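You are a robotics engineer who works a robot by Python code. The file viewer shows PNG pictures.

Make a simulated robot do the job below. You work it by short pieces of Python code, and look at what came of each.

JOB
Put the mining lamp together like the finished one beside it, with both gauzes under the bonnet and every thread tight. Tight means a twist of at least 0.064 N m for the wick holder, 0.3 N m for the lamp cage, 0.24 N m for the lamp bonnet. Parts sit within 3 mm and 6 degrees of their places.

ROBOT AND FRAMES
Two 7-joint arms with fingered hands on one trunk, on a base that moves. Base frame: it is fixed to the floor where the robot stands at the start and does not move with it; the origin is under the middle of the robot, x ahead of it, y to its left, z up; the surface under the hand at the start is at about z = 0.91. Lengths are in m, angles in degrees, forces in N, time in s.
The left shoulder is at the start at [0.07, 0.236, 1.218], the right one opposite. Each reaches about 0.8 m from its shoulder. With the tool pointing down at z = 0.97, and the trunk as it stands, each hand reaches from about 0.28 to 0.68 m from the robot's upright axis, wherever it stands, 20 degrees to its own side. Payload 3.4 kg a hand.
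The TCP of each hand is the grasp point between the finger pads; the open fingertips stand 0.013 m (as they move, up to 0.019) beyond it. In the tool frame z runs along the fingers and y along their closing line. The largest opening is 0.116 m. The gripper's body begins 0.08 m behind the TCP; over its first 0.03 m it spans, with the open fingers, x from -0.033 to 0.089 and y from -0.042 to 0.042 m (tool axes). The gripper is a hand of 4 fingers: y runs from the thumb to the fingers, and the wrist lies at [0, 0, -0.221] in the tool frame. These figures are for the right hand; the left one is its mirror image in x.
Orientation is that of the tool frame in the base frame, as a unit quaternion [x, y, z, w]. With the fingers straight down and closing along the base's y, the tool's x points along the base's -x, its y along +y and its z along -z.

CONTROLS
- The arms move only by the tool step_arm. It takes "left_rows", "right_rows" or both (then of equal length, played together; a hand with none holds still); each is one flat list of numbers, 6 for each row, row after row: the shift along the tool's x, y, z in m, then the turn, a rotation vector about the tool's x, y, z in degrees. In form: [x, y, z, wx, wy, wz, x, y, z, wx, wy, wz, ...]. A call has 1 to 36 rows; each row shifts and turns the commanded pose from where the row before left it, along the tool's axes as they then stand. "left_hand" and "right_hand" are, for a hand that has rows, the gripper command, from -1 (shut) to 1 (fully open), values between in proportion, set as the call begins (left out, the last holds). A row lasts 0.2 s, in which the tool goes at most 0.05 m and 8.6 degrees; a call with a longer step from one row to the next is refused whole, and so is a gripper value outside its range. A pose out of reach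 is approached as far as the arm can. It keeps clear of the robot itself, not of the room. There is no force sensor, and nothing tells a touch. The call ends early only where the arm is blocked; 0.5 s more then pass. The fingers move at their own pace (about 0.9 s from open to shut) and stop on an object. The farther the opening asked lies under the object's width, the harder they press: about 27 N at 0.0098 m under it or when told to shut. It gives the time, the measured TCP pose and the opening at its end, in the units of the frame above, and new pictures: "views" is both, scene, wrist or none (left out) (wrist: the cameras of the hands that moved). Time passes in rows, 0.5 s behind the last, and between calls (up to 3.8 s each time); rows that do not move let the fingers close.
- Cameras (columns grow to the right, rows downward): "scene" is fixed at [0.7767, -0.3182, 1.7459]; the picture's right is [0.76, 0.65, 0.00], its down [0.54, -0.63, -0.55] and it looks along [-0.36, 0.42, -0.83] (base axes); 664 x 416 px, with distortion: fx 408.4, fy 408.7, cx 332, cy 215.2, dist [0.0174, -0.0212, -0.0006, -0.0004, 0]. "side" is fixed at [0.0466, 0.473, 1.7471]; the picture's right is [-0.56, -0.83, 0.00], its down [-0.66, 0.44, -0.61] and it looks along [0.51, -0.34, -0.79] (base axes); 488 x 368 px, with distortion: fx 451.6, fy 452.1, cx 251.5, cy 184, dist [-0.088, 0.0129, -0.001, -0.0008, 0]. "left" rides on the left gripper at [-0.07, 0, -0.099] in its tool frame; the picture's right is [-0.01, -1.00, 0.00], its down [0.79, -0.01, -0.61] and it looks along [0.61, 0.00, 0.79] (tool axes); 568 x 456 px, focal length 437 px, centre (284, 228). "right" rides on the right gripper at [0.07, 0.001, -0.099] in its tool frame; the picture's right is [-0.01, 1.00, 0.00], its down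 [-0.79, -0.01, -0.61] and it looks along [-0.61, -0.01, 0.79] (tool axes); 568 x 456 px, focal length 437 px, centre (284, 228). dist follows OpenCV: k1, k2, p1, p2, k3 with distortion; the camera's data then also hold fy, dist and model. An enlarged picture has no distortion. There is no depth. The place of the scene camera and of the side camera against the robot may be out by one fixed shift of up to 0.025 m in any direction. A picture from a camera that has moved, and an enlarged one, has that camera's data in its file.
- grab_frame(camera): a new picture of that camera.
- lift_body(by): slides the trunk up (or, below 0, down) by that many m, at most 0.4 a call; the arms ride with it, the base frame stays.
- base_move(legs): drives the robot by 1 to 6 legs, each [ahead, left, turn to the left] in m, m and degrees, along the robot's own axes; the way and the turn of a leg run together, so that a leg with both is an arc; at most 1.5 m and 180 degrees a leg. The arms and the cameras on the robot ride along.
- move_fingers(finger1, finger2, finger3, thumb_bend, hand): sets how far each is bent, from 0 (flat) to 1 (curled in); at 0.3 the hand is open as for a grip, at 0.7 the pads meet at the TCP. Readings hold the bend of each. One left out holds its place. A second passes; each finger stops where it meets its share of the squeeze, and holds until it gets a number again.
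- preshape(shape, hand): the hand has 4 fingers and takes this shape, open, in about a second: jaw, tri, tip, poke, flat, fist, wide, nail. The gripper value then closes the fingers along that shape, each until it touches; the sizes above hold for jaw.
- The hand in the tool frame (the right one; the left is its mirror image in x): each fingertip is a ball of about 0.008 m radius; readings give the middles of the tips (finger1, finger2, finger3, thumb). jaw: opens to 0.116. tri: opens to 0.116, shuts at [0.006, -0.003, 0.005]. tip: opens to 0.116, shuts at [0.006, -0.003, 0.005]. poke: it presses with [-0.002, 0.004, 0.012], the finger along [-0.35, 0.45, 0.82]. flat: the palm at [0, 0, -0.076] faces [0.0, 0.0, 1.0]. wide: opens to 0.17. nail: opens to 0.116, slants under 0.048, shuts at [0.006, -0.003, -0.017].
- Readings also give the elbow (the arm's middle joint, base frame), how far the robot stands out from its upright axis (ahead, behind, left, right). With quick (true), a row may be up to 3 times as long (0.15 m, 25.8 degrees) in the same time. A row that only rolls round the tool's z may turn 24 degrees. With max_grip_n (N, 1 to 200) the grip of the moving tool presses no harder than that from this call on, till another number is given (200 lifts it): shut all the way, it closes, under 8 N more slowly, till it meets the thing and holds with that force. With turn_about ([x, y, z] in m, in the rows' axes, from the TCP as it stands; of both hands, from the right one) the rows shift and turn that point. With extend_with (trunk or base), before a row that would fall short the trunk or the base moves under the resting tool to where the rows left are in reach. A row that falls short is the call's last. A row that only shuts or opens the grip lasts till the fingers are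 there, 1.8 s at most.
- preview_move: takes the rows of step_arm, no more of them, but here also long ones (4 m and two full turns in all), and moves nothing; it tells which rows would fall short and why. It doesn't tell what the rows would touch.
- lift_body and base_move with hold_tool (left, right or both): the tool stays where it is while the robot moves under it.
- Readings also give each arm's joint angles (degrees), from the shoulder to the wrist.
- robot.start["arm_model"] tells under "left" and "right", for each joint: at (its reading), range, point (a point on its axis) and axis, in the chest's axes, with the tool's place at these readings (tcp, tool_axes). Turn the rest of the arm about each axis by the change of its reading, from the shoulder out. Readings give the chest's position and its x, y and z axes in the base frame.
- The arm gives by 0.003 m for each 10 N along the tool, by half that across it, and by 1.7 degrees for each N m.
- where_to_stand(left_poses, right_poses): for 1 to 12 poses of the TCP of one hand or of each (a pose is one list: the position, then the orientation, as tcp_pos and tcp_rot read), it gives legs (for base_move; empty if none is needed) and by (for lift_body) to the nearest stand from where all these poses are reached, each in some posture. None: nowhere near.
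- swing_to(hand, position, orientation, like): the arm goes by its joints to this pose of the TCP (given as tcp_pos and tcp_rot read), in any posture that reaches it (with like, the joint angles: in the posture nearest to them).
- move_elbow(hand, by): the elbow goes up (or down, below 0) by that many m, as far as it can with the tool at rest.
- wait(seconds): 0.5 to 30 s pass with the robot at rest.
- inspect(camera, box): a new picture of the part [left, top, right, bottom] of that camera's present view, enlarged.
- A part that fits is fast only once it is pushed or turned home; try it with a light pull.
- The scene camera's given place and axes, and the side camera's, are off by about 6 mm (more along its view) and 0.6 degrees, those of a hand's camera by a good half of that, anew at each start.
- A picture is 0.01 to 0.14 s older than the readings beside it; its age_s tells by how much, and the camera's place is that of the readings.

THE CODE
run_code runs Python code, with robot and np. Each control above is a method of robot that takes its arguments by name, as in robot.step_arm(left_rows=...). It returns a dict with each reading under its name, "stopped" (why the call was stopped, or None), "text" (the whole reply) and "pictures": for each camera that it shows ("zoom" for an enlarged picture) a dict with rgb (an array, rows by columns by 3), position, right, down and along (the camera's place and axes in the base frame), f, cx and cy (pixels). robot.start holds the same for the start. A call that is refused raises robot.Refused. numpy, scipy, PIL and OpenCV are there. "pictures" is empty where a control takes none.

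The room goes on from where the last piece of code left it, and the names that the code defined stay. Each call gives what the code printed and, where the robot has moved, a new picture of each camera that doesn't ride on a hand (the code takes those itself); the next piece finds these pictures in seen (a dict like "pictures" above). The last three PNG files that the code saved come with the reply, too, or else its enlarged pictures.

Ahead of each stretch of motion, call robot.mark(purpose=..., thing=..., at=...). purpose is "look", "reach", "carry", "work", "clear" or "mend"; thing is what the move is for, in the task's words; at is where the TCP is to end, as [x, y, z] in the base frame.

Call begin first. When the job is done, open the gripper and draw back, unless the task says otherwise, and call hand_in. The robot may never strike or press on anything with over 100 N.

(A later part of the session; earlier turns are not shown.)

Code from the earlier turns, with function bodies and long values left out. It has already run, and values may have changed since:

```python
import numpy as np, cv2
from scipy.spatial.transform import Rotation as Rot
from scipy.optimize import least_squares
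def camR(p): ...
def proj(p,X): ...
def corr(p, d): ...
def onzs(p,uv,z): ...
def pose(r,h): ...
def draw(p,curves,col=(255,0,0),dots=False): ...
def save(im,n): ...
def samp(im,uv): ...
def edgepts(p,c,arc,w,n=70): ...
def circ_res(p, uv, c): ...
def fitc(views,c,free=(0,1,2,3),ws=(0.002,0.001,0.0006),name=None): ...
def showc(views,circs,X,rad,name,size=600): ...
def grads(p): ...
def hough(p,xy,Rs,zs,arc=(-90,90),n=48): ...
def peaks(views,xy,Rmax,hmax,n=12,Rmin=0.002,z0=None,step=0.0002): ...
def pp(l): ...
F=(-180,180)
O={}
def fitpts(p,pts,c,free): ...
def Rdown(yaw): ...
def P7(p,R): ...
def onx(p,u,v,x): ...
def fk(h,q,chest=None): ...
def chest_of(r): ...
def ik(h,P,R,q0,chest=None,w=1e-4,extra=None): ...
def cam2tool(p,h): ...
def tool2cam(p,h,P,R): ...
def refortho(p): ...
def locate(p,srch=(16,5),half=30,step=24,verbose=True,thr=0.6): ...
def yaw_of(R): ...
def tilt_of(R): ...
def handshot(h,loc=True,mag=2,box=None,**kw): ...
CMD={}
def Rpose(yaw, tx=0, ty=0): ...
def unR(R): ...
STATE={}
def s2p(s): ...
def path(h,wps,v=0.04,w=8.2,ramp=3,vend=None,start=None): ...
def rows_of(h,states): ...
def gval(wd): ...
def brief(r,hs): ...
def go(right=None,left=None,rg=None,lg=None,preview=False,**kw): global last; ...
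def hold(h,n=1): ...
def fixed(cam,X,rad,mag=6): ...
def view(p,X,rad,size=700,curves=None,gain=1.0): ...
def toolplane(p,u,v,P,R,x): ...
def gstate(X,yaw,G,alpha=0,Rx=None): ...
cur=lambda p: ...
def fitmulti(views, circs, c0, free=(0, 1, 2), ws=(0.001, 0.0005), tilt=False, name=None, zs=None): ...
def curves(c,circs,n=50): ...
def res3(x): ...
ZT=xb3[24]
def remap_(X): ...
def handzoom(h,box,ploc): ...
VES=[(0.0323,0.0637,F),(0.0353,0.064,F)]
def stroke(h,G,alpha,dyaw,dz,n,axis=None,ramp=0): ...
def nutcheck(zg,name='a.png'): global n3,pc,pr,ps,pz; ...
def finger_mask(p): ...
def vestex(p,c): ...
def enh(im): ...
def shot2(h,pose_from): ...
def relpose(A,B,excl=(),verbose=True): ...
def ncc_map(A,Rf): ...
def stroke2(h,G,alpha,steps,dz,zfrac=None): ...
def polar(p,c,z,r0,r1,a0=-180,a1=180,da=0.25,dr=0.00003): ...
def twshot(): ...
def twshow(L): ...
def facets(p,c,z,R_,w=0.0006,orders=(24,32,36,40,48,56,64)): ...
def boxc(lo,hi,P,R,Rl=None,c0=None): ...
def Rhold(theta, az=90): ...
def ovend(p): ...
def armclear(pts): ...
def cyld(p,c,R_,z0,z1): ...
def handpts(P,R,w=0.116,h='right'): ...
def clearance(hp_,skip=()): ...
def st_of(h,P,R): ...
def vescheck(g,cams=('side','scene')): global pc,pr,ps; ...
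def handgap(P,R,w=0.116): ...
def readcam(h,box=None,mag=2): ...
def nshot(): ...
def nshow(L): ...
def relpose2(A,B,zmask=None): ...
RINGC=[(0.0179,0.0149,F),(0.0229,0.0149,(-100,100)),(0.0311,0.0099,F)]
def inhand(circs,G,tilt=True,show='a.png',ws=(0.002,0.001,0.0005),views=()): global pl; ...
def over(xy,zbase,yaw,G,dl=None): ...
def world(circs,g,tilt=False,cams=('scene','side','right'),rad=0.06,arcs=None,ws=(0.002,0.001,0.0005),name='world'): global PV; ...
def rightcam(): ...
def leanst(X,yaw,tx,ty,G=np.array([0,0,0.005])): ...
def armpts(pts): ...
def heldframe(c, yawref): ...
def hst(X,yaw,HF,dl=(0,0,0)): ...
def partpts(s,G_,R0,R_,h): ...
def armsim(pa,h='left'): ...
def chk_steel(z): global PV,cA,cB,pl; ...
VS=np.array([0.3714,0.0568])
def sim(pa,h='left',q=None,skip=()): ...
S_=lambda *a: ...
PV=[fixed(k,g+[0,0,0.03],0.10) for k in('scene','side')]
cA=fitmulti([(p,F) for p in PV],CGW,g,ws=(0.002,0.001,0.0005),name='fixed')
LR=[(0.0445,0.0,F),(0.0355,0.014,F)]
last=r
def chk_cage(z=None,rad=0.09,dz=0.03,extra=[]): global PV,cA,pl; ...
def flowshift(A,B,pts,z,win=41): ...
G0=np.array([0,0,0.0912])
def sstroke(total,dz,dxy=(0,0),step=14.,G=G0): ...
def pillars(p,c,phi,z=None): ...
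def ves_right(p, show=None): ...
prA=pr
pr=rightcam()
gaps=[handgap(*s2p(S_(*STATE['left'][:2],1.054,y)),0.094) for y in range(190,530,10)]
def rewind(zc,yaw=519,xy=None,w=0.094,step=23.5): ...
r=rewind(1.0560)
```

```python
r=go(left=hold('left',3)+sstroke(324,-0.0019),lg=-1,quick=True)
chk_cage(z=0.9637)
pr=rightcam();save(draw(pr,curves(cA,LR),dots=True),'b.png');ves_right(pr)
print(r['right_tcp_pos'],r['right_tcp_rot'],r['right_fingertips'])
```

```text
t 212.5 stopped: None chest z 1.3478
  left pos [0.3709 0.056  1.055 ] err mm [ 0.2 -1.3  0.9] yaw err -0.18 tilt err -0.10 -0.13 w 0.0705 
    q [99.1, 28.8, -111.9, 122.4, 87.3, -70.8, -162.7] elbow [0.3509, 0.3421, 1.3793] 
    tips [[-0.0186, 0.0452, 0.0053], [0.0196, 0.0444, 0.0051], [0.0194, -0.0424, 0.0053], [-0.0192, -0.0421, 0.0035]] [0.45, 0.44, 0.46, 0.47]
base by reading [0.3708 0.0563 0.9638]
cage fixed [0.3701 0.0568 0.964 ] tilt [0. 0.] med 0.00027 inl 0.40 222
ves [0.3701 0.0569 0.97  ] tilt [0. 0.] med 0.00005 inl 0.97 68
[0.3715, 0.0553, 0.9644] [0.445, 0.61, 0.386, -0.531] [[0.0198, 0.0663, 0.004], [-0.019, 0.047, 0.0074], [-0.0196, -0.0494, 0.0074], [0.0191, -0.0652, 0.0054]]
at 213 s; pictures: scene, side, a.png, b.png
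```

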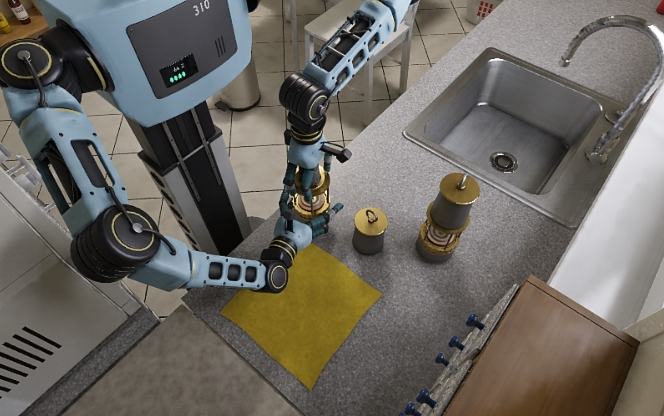

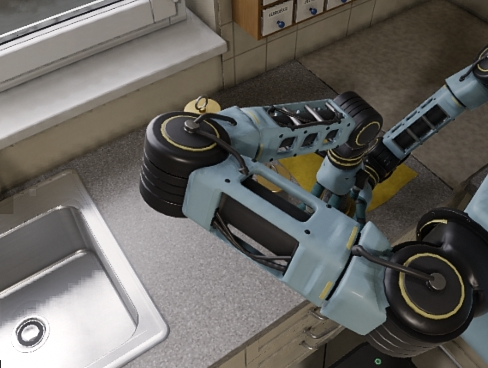

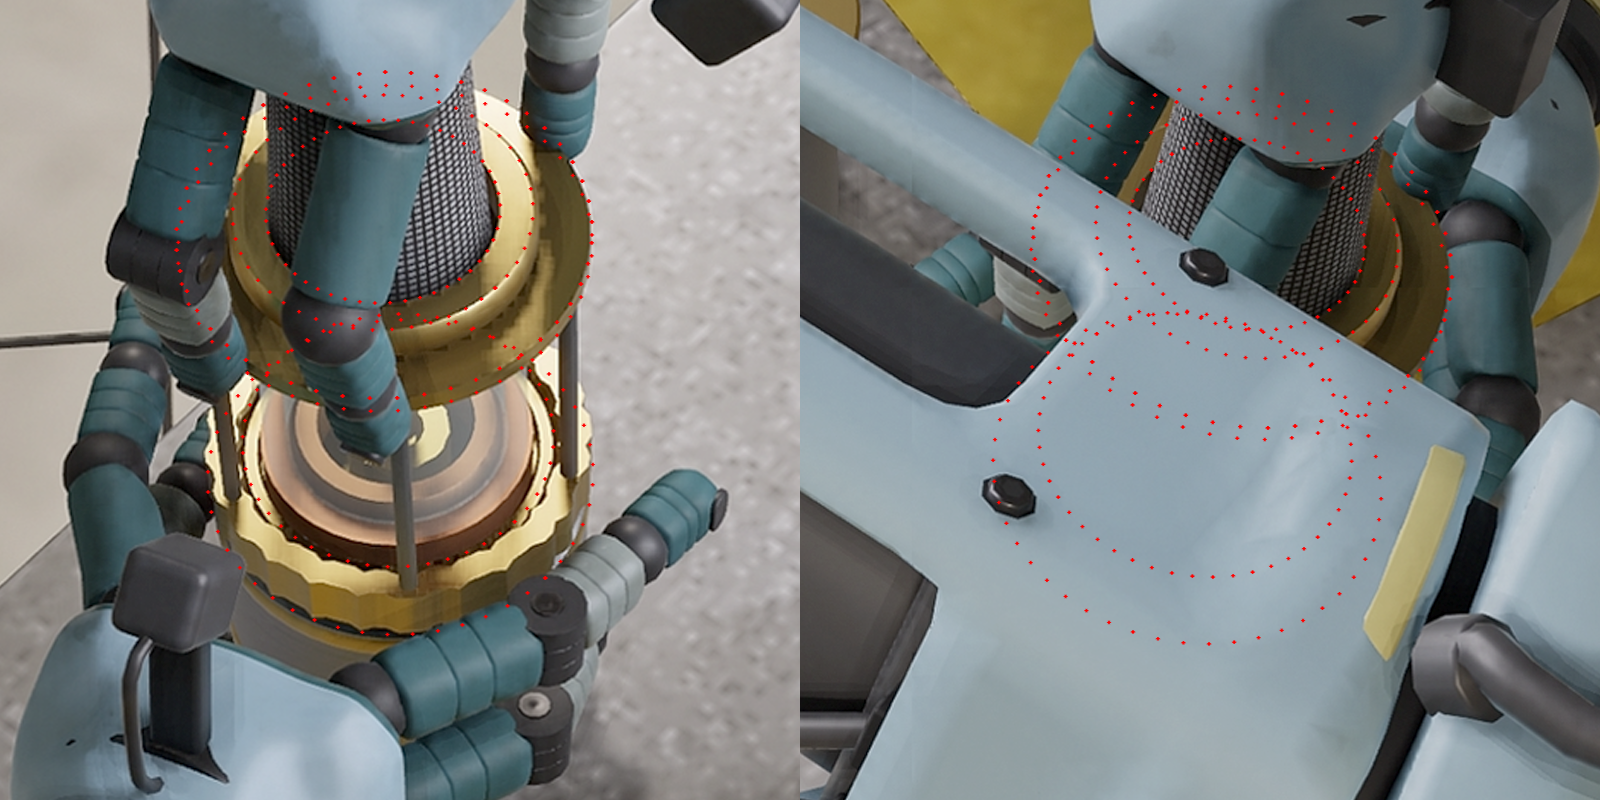

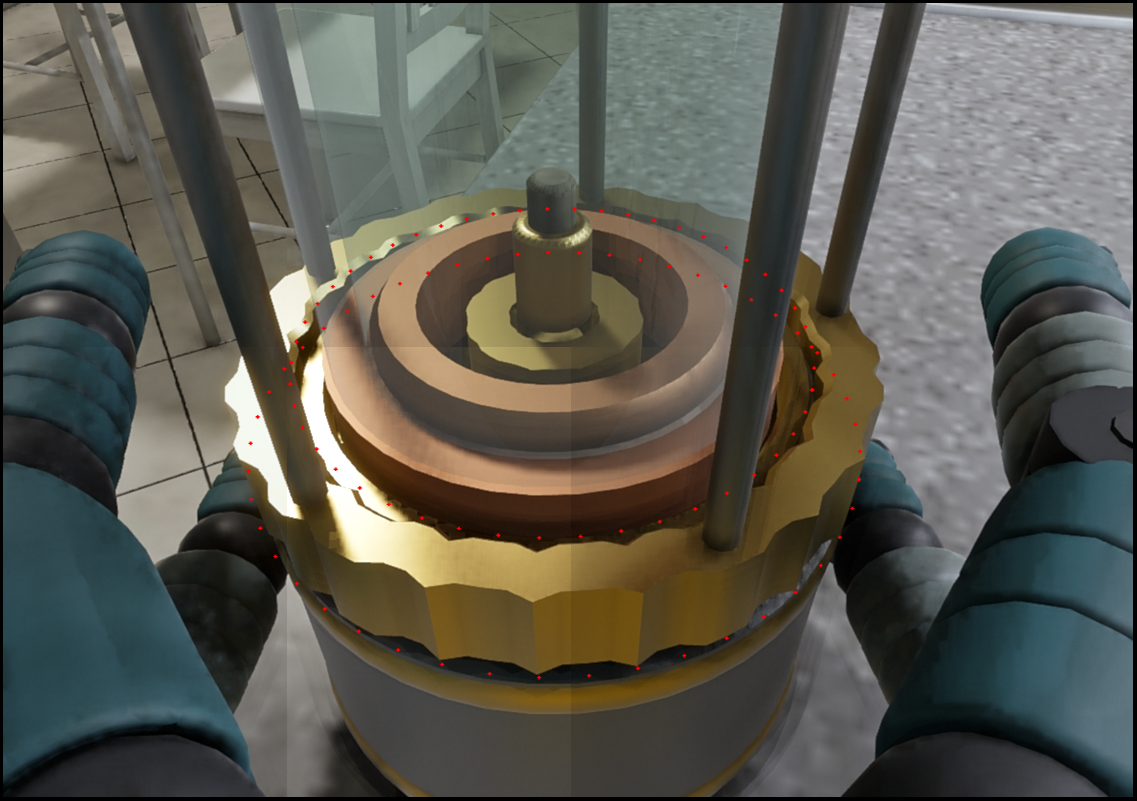

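```python
LV=O['lampv'][:2]
PF=[fixed(k,np.r_[LV,0.99],0.09) for k in('scene','side')]
PLT=[(0.0443,0.0895,(-120,120)),(0.0443,0.085,(-70,70))]
for z in (0.9615,):
    cf=fitmulti([(PF[0],F)],PLT,np.r_[0.6477,0.1763,z],free=(2,),ws=(0.0015,0.0008,0.0005),name='finished plate')
    cm=fitmulti([(PV[0],F)],PLT,np.r_[0.3702,0.0568,0.964],free=(2,),ws=(0.0015,0.0008,0.0005),name='mine')
pp(peaks([(PF[0],(-70,70))],[0.6477,0.1763],0.047,0.15,n=16,Rmin=0.040))
pp(peaks([(PV[0],(-70,70))],[0.3702,0.0568],0.047,0.15,n=16,Rmin=0.040))
pp(peaks([(prA,(-60,60))],[0.3701,0.0566],0.047,0.07,n=10,Rmin=0.040))
save(np.hstack([view(PF[0],np.r_[LV,0.985],0.07,800,curves(cf,PLT),gain=1.3)[1],view(PV[0],np.r_[VS,0.985],0.07,800,curves(cm,PLT),gain=1.3)[1]]),'a.png')
print(VES)
```

```text
finished plate [0.6477 0.1763 0.9618] tilt [0. 0.] med 0.00016 inl 0.59 70
mine [0.3702 0.0568 0.9638] tilt [0. 0.] med 0.00021 inl 0.46 56
R43.8 h5.4 (0.81)  R43.6 h135.8 (0.76)  R42.4 h42.2 (0.75)  R40.6 h-1.4 (0.71)  R42.8 h8.8 (0.67)  R43.4 h50.2 (0.65)  R43.0 h48.8 (0.64)  R44.0 h141.2 (0.61)  R44.8 h13.0 (0.58)  R40.0 h77.2 (0.57)  R42.4 h-2.0 (0.56)  R45.2 h54.6 (0.56)  R40.0 h43.8 (0.56)  R40.0 h85.2 (0.53)  R44.0 h-0.0 (0.53)  R40.4 h130.6 (0.52)
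R43.4 h68.2 (0.65)  R45.4 h72.0 (0.65)  R43.8 h138.0 (0.64)  R44.4 h139.6 (0.63)  R40.0 h73.8 (0.62)  R43.4 h51.0 (0.60)  R40.0 h62.4 (0.58)  R42.0 h51.6 (0.58)  R44.8 h54.0 (0.57)  R41.8 h134.8 (0.56)  R40.8 h46.8 (0.56)  R43.4 h54.2 (0.54)  R40.0 h84.4 (0.54)  R45.2 h58.8 (0.53)  R42.2 h87.8 (0.53)  R43.0 h88.8 (0.52)
R43.6 h43.6 (0.76)  R43.0 h48.6 (0.64)  R43.6 h50.8 (0.61)  R41.8 h46.2 (0.51)  R44.0 h55.6 (0.46)  R40.6 h44.2 (0.46)  R45.2 h57.8 (0.40)  R43.4 h2.4 (0.34)  R41.8 h51.6 (0.31)  R43.4 h10.0 (0.31)
[(0.0323, 0.0637, (-180, 180)), (0.0353, 0.064, (-180, 180))]
at 213 s; pictures: a.png
```

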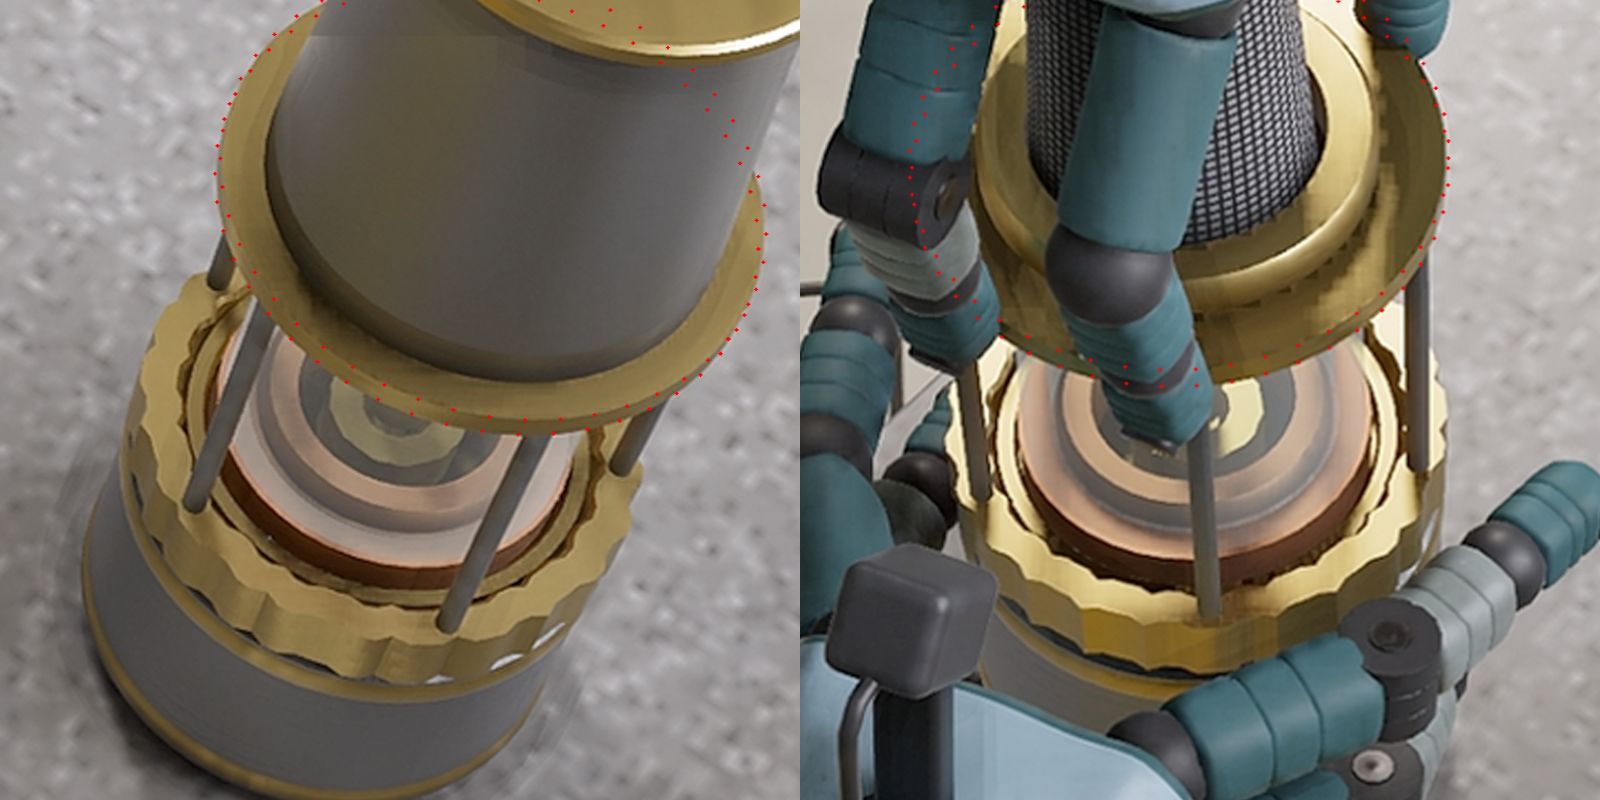

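```python
r=rewind(1.0546)
r=go(left=hold('left',3)+sstroke(324,-0.0016),lg=-1,quick=True)
chk_cage(z=0.9625)
cm=fitmulti([(PV[0],F)],PLT,np.r_[0.3702,0.0568,0.9625],free=(2,),ws=(0.0015,0.0008,0.0005),name='mine')
prA=pr;pr=rightcam();save(draw(pr,curves(cA,LR),dots=True),'b.png');ves_right(pr)
print(r['right_tcp_pos'],r['right_tcp_rot'],r['right_fingertips'])
```

```text
t 217.4 stopped: None chest z 1.3536
  left pos [0.3706 0.0565 1.0563] err mm [-0.1 -0.8  1.7] yaw err -0.09 tilt err -0.07 0.25 w 0.0956 
    q [93.3, 30.0, -107.3, 122.2, 83.9, -75.5, 161.5] elbow [0.35, 0.347, 1.3588] 
    tips [[-0.019, 0.055, 0.0045], [0.0186, 0.0546, 0.0047], [0.0187, -0.0554, 0.0048], [-0.0195, -0.0549, 0.0052]] [0.37, 0.37, 0.37, 0.37]
t 224.2 stopped: None chest z 1.3452
  left pos [0.3712 0.0558 1.0541] err mm [ 0.5 -1.5  1.1] yaw err -0.52 tilt err -0.03 0.23 w 0.0715 
    q [100.1, 28.0, -112.6, 122.3, 88.0, -70.5, -162.8] elbow [0.3523, 0.3413, 1.381] 
    tips [[-0.0188, 0.0467, 0.0044], [0.0192, 0.0448, 0.0053], [0.0193, -0.0428, 0.0056], [-0.0183, -0.043, 0.0037]] [0.44, 0.44, 0.46, 0.47]
base by reading [0.3712 0.0566 0.9629]
cage fixed [0.3702 0.0562 0.9627] tilt [0. 0.] med 0.00029 inl 0.40 223
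mine [0.3702 0.0568 0.9617] tilt [0. 0.] med 0.00028 inl 0.39 56
ves [0.3703 0.0568 0.97  ] tilt [0. 0.] med 0.00003 inl 0.93 55
[0.3715, 0.0552, 0.9644] [0.445, 0.61, 0.386, -0.531] [[0.0198, 0.0663, 0.004], [-0.019, 0.047, 0.0074], [-0.0196, -0.0494, 0.0074], [0.0191, -0.0652, 0.0054]]
at 224 s; pictures: scene, side, a.png, b.png
```

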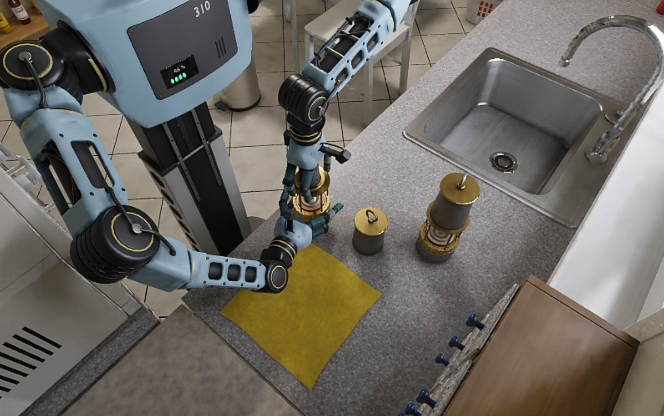

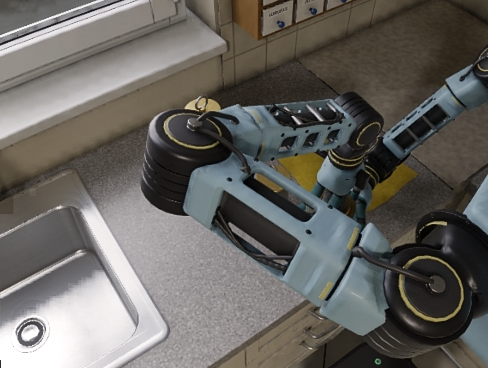

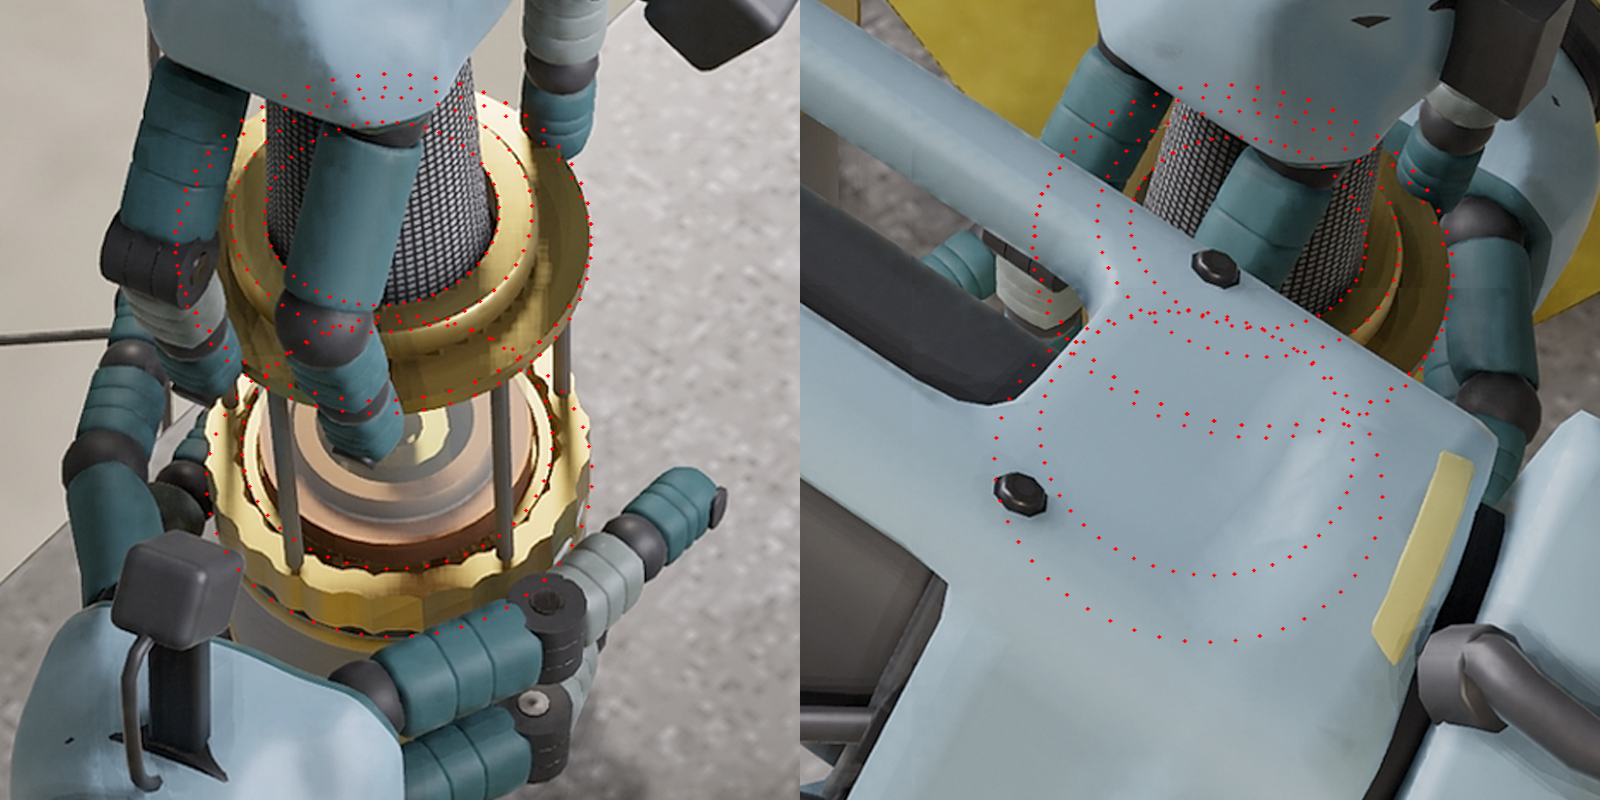

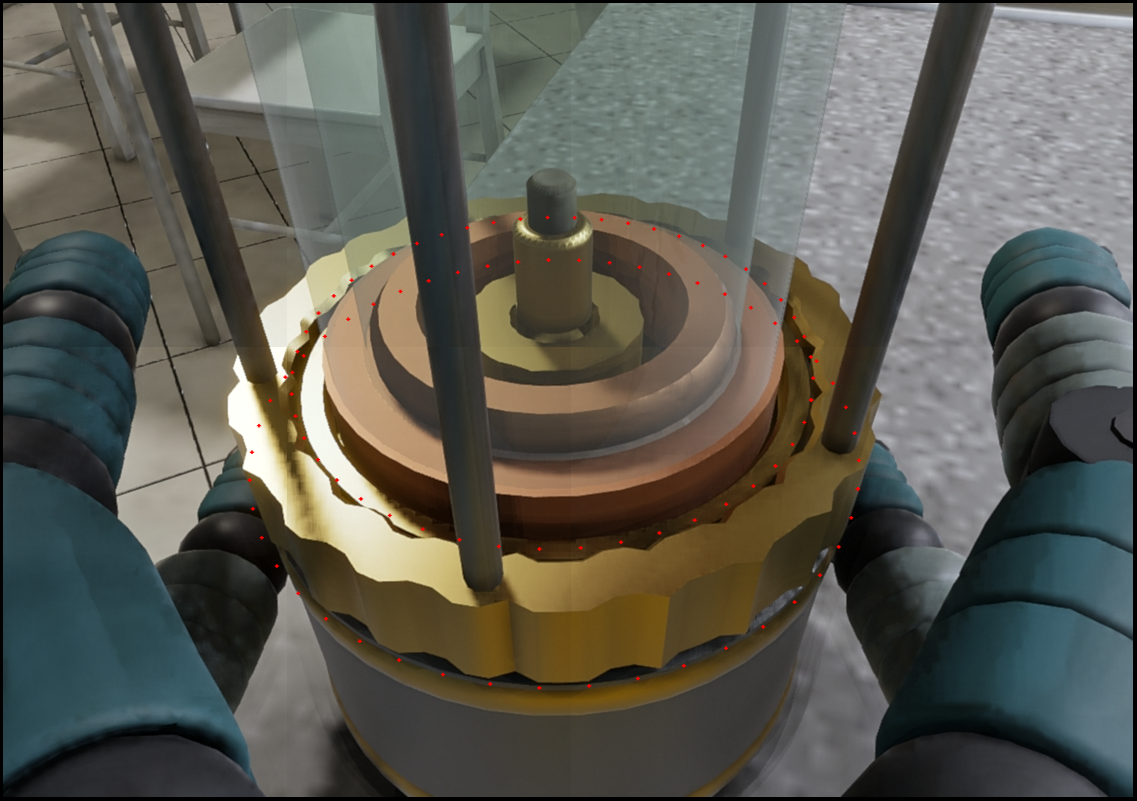

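```python
def bgrot(A,B,rects,verbose=True,name=''):
    def prep(p):
        g=cv2.cvtColor(p['rgb'],cv2.COLOR_RGB2GRAY).astype(np.float32);b=cv2.GaussianBlur(g,(0,0),12)
        return np.uint8(np.clip(128+(cv2.GaussianBlur(g,(0,0),1.2)-b)/(b+10)*400,0,255))
    a,b=prep(A),prep(B);m=np.zeros(a.shape,np.uint8)
    for x0,y0,x1,y1 in rects: m[y0:y1,x0:x1]=255
    p0=cv2.goodFeaturesToTrack(a,400,0.03,10,mask=m,blockSize=9).reshape(-1,2)
    p1,st_,_=cv2.calcOpticalFlowPyrLK(a,b,p0,None,winSize=(27,27),maxLevel=3,criteria=(3,50,0.001))
    k=st_.ravel()>0;p0,p1=p0[k]+0.5,p1[k]+0.5
    W=onzs(A,p0,ZT);Wf=onzs(A,p0,0.0);onc=W[:,0]>0.29;W=np.where(onc[:,None],W,Wf)
    ok=((W-A['position'])@camR(A)[2]>0);W,p1=W[ok],p1[ok]
    f=lambda d:np.r_[(proj(corr(A,d),W)-p1).ravel(),d[:3]/0.002]
    s=least_squares(f,np.zeros(6),loss='cauchy',f_scale=0.3,x_scale=0.001)
    q=corr(A,s.x);rv=np.degrees((Rot.from_matrix(camR(q).T)*Rot.from_matrix(camR(A).T).inv()).as_rotvec())
    if verbose: print(name,'n',len(W),'turn x,y,z deg',np.round(rv,3),'shift mm',np.round((q['position']-A['position'])*1e3,2),'res %.2f'%(np.median(abs(s.fun))*1.5))
    return rv
RR=[(15,15,100,215),(1015,45,1125,215),(910,330,965,440),(165,250,215,430)]
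r=rewind(1.0533)
prU=rightcam();bgrot(pr,prU,RR,name='after letting go')
def step_turn(a,dz=None,pre=0,lg=None,step=12.):
    global pr,r
    r=go(left=hold('left',pre)+sstroke(a,-a/360*0.0015 if dz is None else dz,step=step),lg=lg,quick=True)
    pr=rightcam();rv=bgrot(prU,pr,RR,name='right');print('right tips',r['right_fingertips'][1:3],'torque at right %.2f'%(-rv[2]/1.7))
    save(pr['rgb'],'b.png');return -rv[2]/1.7
tq=step_turn(70,dz=-0.0006,pre=3,lg=-1)
```

```text
t 229.0 stopped: None chest z 1.3475
  left pos [0.3693 0.0567 1.0525] err mm [-1.4 -0.6 -0.8] yaw err -0.20 tilt err -0.15 -0.20 w 0.0947 
    q [93.7, 30.5, -107.3, 122.6, 84.4, -75.2, 161.2] elbow [0.3465, 0.3508, 1.3556] 
    tips [[-0.0191, 0.0554, 0.0055], [0.0194, 0.056, 0.0045], [0.0191, -0.0548, 0.0048], [-0.0181, -0.0549, 0.0046]] [0.38, 0.37, 0.37, 0.38]
after letting go n 76 turn x,y,z deg [-0.003  0.018  0.019] shift mm [ 0.01 -0.06  0.21] res 0.12
t 232.6 stopped: None chest z 1.348
  left pos [0.3704 0.0572 1.053 ] err mm [-0.3 -0.1  0.3] yaw err -0.30 tilt err 0.00 0.16 w 0.0717 
    q [95.6, 29.6, -109.1, 122.4, 85.2, -73.8, 91.3] elbow [0.3492, 0.3501, 1.3635] 
    tips [[-0.0183, 0.0449, 0.0053], [0.0184, 0.0439, 0.0046], [0.0201, -0.0441, 0.0051], [-0.0189, -0.0436, 0.0045]] [0.45, 0.45, 0.46, 0.46]
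right n 75 turn x,y,z deg [-0.04  -0.002  0.01 ] shift mm [0.04 0.2  0.02] res 0.10
right tips [[-0.019, 0.047, 0.0074], [-0.0196, -0.0494, 0.0074]] torque at right -0.01
at 233 s; pictures: scene, side, b.png
```

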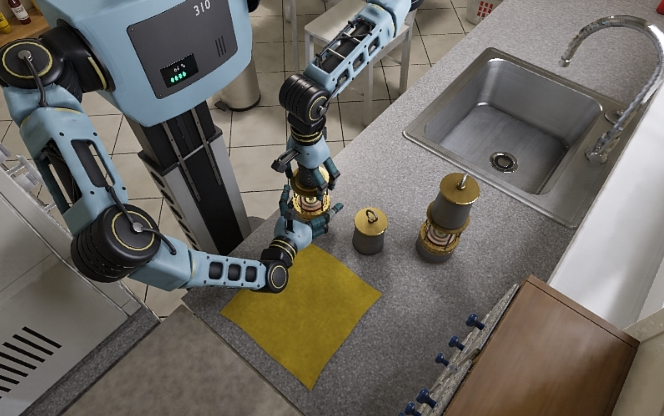

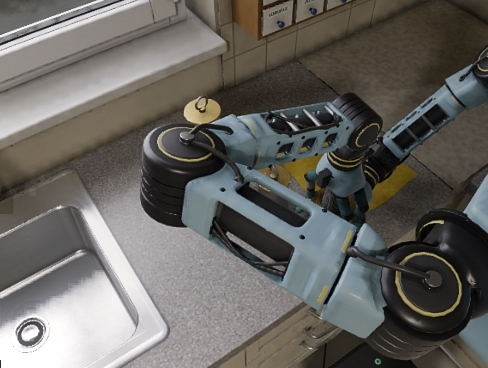

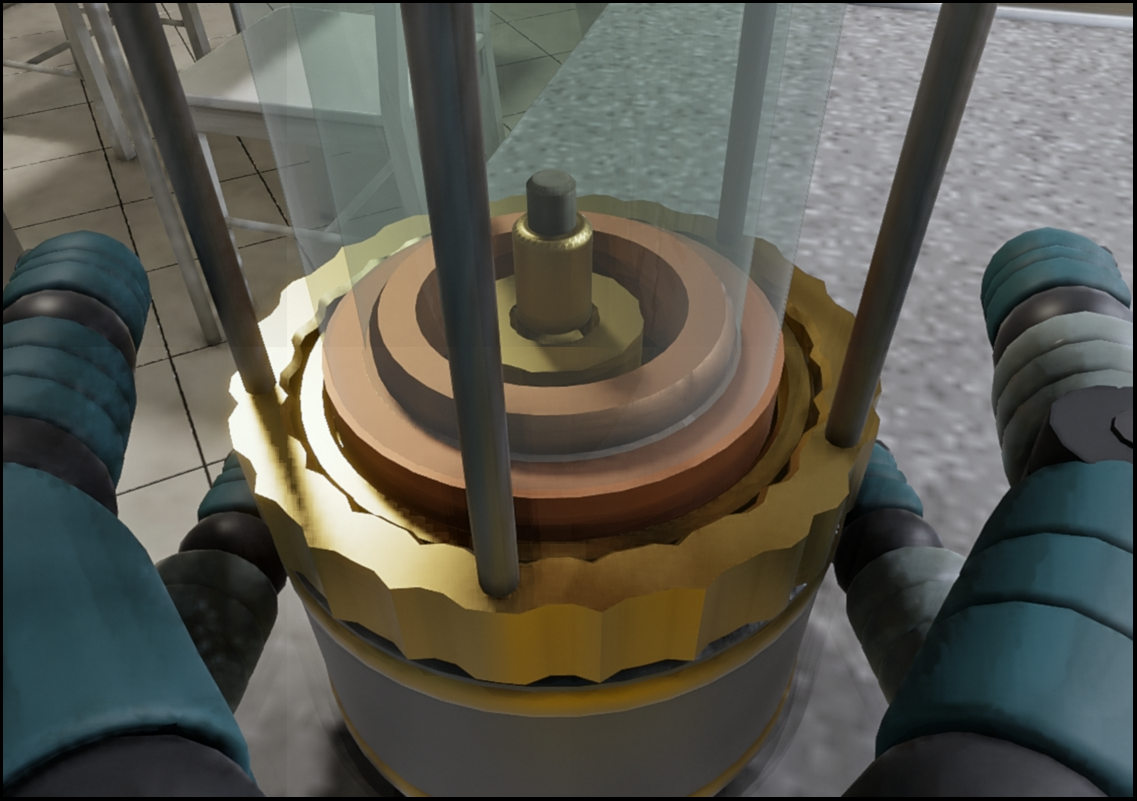

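```python
for i in range(6):
    tq=step_turn(35)
    ye=(unR(pose(r,'left')[1])[0]-STATE['left'][3]+180)%360-180
    if tq>0.04 or ye>0.35 or r['left_joint angles'][6]<-125: break
```

```text
t 234.1 stopped: None chest z 1.3443
  left pos [0.3704 0.0567 1.0528] err mm [-0.3 -0.6  0.2] yaw err 0.67 tilt err -0.05 0.10 w 0.0714 
    q [96.8, 29.6, -109.5, 122.4, 86.2, -73.3, 57.1] elbow [0.3523, 0.347, 1.3632] 
    tips [[-0.0183, 0.0449, 0.0053], [0.0184, 0.0439, 0.0046], [0.0201, -0.0441, 0.0051], [-0.0189, -0.0436, 0.0045]] [0.45, 0.45, 0.46, 0.46]
right n 75 turn x,y,z deg [ 0.003  0.103 -0.041] shift mm [ 0.5   0.31 -0.97] res 4.51
right tips [[-0.019, 0.047, 0.0074], [-0.0196, -0.0494, 0.0074]] torque at right 0.02
at 234 s; pictures: scene, side, b.png
```

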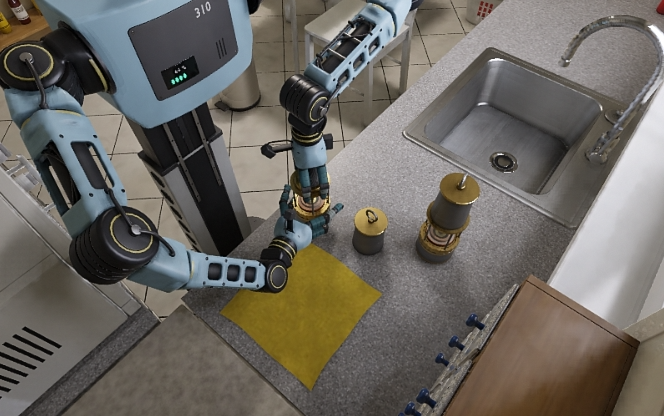

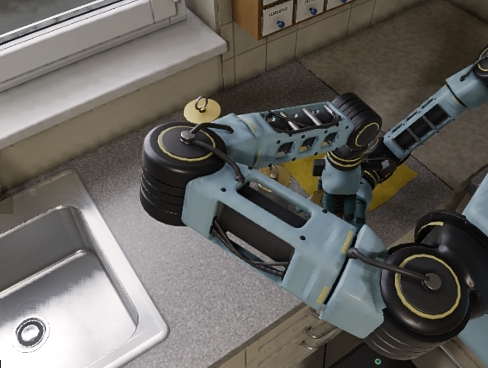

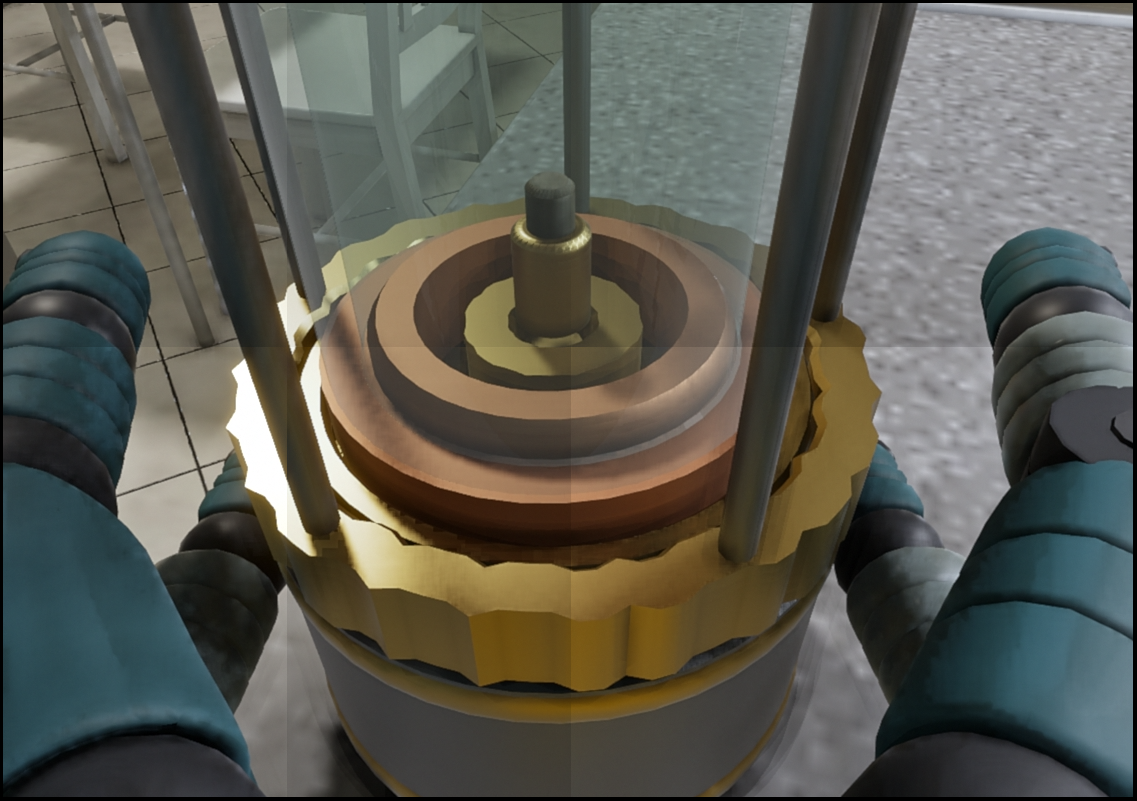

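```python
def bgrot(A,B,rects,verbose=True,name='',show=None):
    def prep(p):
        g=cv2.cvtColor(p['rgb'],cv2.COLOR_RGB2GRAY).astype(np.float32);b=cv2.GaussianBlur(g,(0,0),12)
        return np.uint8(np.clip(128+(cv2.GaussianBlur(g,(0,0),1.2)-b)/(b+10)*400,0,255))
    a,b=prep(A),prep(B);m=np.zeros(a.shape,np.uint8)
    for x0,y0,x1,y1 in rects: m[y0:y1,x0:x1]=255
    p0=cv2.goodFeaturesToTrack(a,400,0.02,8,mask=m,blockSize=9).reshape(-1,2)
    # first guess for each point by template search, then refine
    g=[];keep=[]
    for i,(u,v) in enumerate(np.int32(p0)):
        h_=12;s_=26
        if min(u,v)<h_+3 or u>a.shape[1]-h_-4 or v>a.shape[0]-h_-4: continue
        x0,y0=max(0,u-h_-s_),max(0,v-h_-s_)
        M=cv2.matchTemplate(b[y0:v+h_+s_+1,x0:u+h_+s_+1],a[v-h_:v+h_+1,u-h_:u+h_+1],cv2.TM_CCOEFF_NORMED);_,mx,_,loc=cv2.minMaxLoc(M)
        if mx>0.8: g.append((x0+loc[0]+h_,y0+loc[1]+h_));keep.append(i)
    p0=p0[keep];p1,st_,_=cv2.calcOpticalFlowPyrLK(a,b,p0,np.float32(g),winSize=(25,25),maxLevel=0,criteria=(3,50,0.001),flags=cv2.OPTFLOW_USE_INITIAL_FLOW)
    k=st_.ravel()>0;p0,p1=p0[k]+0.5,p1[k]+0.5
    W=onzs(A,p0,ZT);Wf=onzs(A,p0,0.0);onc=W[:,0]>0.29;W=np.where(onc[:,None],W,Wf)
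    ok=((W-A['position'])@camR(A)[2]>0);W,p0,p1=W[ok],p0[ok],p1[ok]
    f=lambda d:np.r_[(proj(corr(A,d),W)-p1).ravel(),d[:3]/0.002]
    x=np.zeros(6)
    for fs in(8,2,0.3): s=least_squares(f,x,loss='cauchy',f_scale=fs,x_scale=0.001);x=s.x
    q=corr(A,s.x);rv=np.degrees((Rot.from_matrix(camR(q).T)*Rot.from_matrix(camR(A).T).inv()).as_rotvec())
    if verbose: print(name,'n',len(W),'turn x,y,z deg',np.round(rv,3),'shift mm',np.round((q['position']-A['position'])*1e3,2),'res %.2f'%(np.median(abs(s.fun))*1.5))
    if show:
        im=A['rgb'].copy()
        for a_,b_ in zip(p0,p1): cv2.line(im,tuple(np.int32(a_)),tuple(np.int32(a_+2*(b_-a_))),(255,0,0),1)
        save(im,show)
    return rv
rv=bgrot(prU,pr,RR,name='right',show='a.png');print('torque',-rv[2]/1.7)
print(r['right_tcp_pos'],r['right_tcp_rot'],unR(pose(r,'right')[1]))
plL=shot2('left',readcam('left'));save(plL['rgb'],'b.png')
```

```text
right n 106 turn x,y,z deg [-0.044  0.005 -0.503] shift mm [-0.24  0.16 -0.14] res 0.09
torque 0.2957640979097872
[0.3721, 0.0555, 0.9643] [0.447, 0.608, 0.388, -0.529] (np.float64(107.3535444758817), np.float64(-24.54738454256407), np.float64(78.24350450901079))
at 234 s; pictures: a.png, b.png
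```

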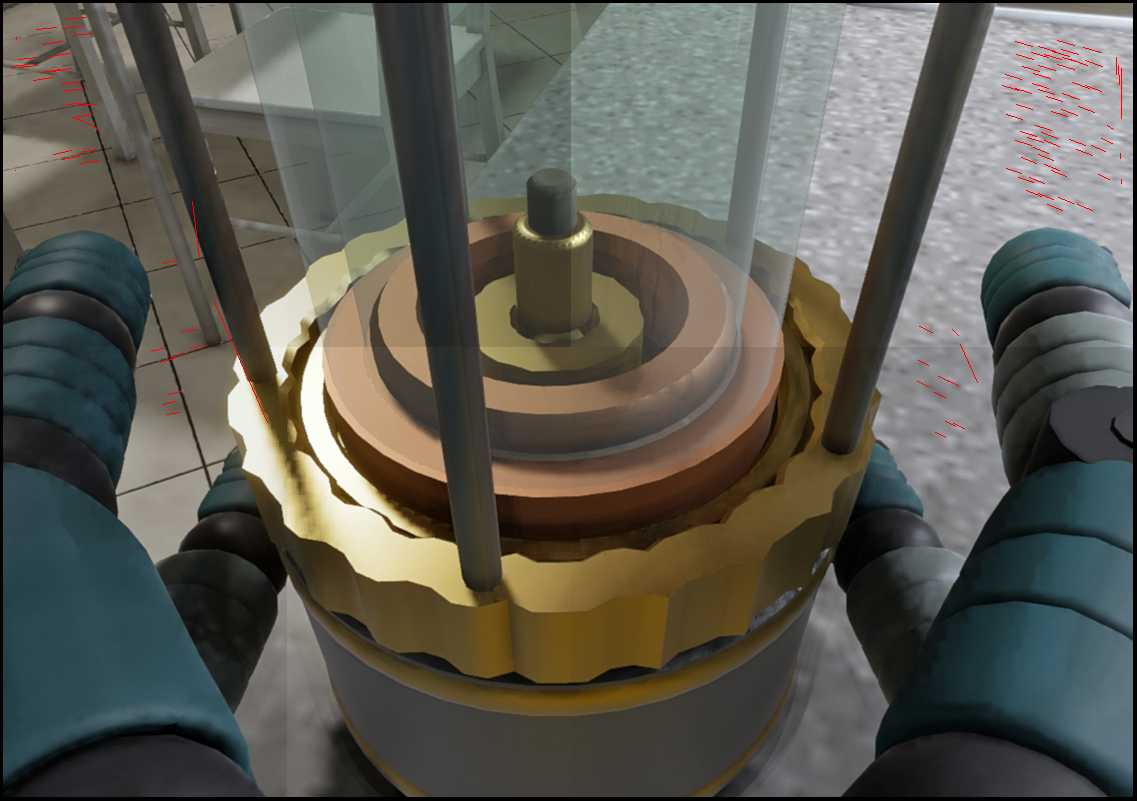

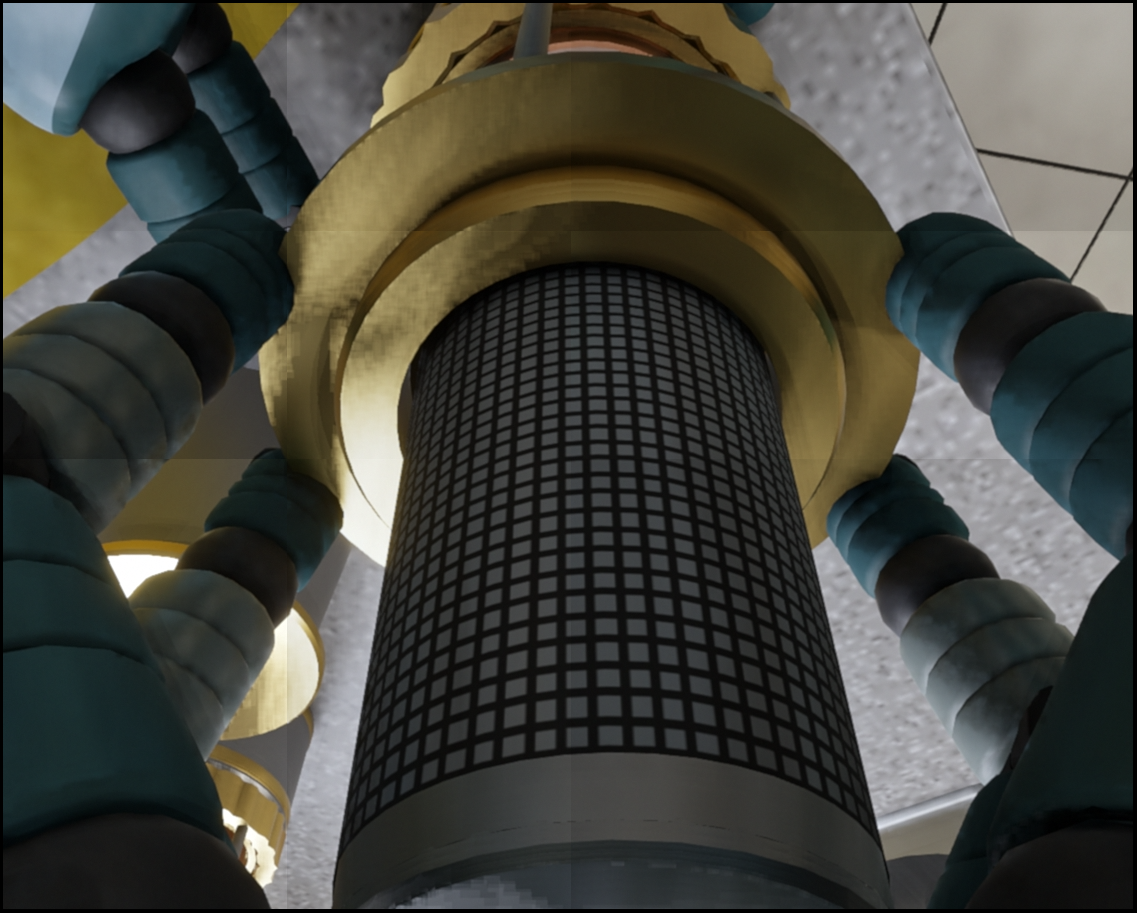

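```python
prB=pr
r=go(left=stroke('left',G0,0,-4,0,3))
pr=rightcam();rv=bgrot(prU,pr,RR,name='right');print('torque at right %.2f'%(-rv[2]/1.7),r['right_fingertips'][1:3])
LRc=[(800,15,930,100),(925,15,1125,230),(940,370,975,440),(840,640,900,790),(290,720,335,880),(15,150,100,290)]
plM=shot2('left',readcam('left'));bgrot(plL,plM,LRc,name='left',show='a.png')
def strip(p): 
    return np.uint8(polar(p,[0.3702,0.0568],0.9818,0.007,0.014,-180,180,0.25,0.00005))
ims=[cv2.resize(p['rgb'][150:480,330:800],None,fx=1.3,fy=1.3) for p in(prU,prB,pr)]
save(np.hstack(ims),'b.png')
```

```text
t 235.4 stopped: None chest z 1.3444
  left pos [0.3716 0.0555 1.0526] err mm [ 0.9 -1.8  0. ] yaw err 0.93 tilt err -0.10 0.21 w 0.0713 
    q [96.7, 29.4, -109.5, 122.4, 86.0, -73.3, 53.6] elbow [0.3528, 0.3472, 1.363] 
    tips [[-0.0183, 0.0449, 0.0053], [0.0184, 0.0439, 0.0046], [0.0197, -0.0433, 0.0062], [-0.0201, -0.0445, 0.0035]] [0.45, 0.45, 0.46, 0.46]
right n 107 turn x,y,z deg [ 0.038  0.047 -0.593] shift mm [-0.91  0.49 -0.28] res 0.09
torque at right 0.35 [[-0.019, 0.047, 0.0074], [-0.0196, -0.0494, 0.0074]]
left n 50 turn x,y,z deg [-0.081 -0.603  0.263] shift mm [-0.66  5.94 -2.65] res 7.10
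at 235 s; pictures: scene, side, a.png, b.png
```

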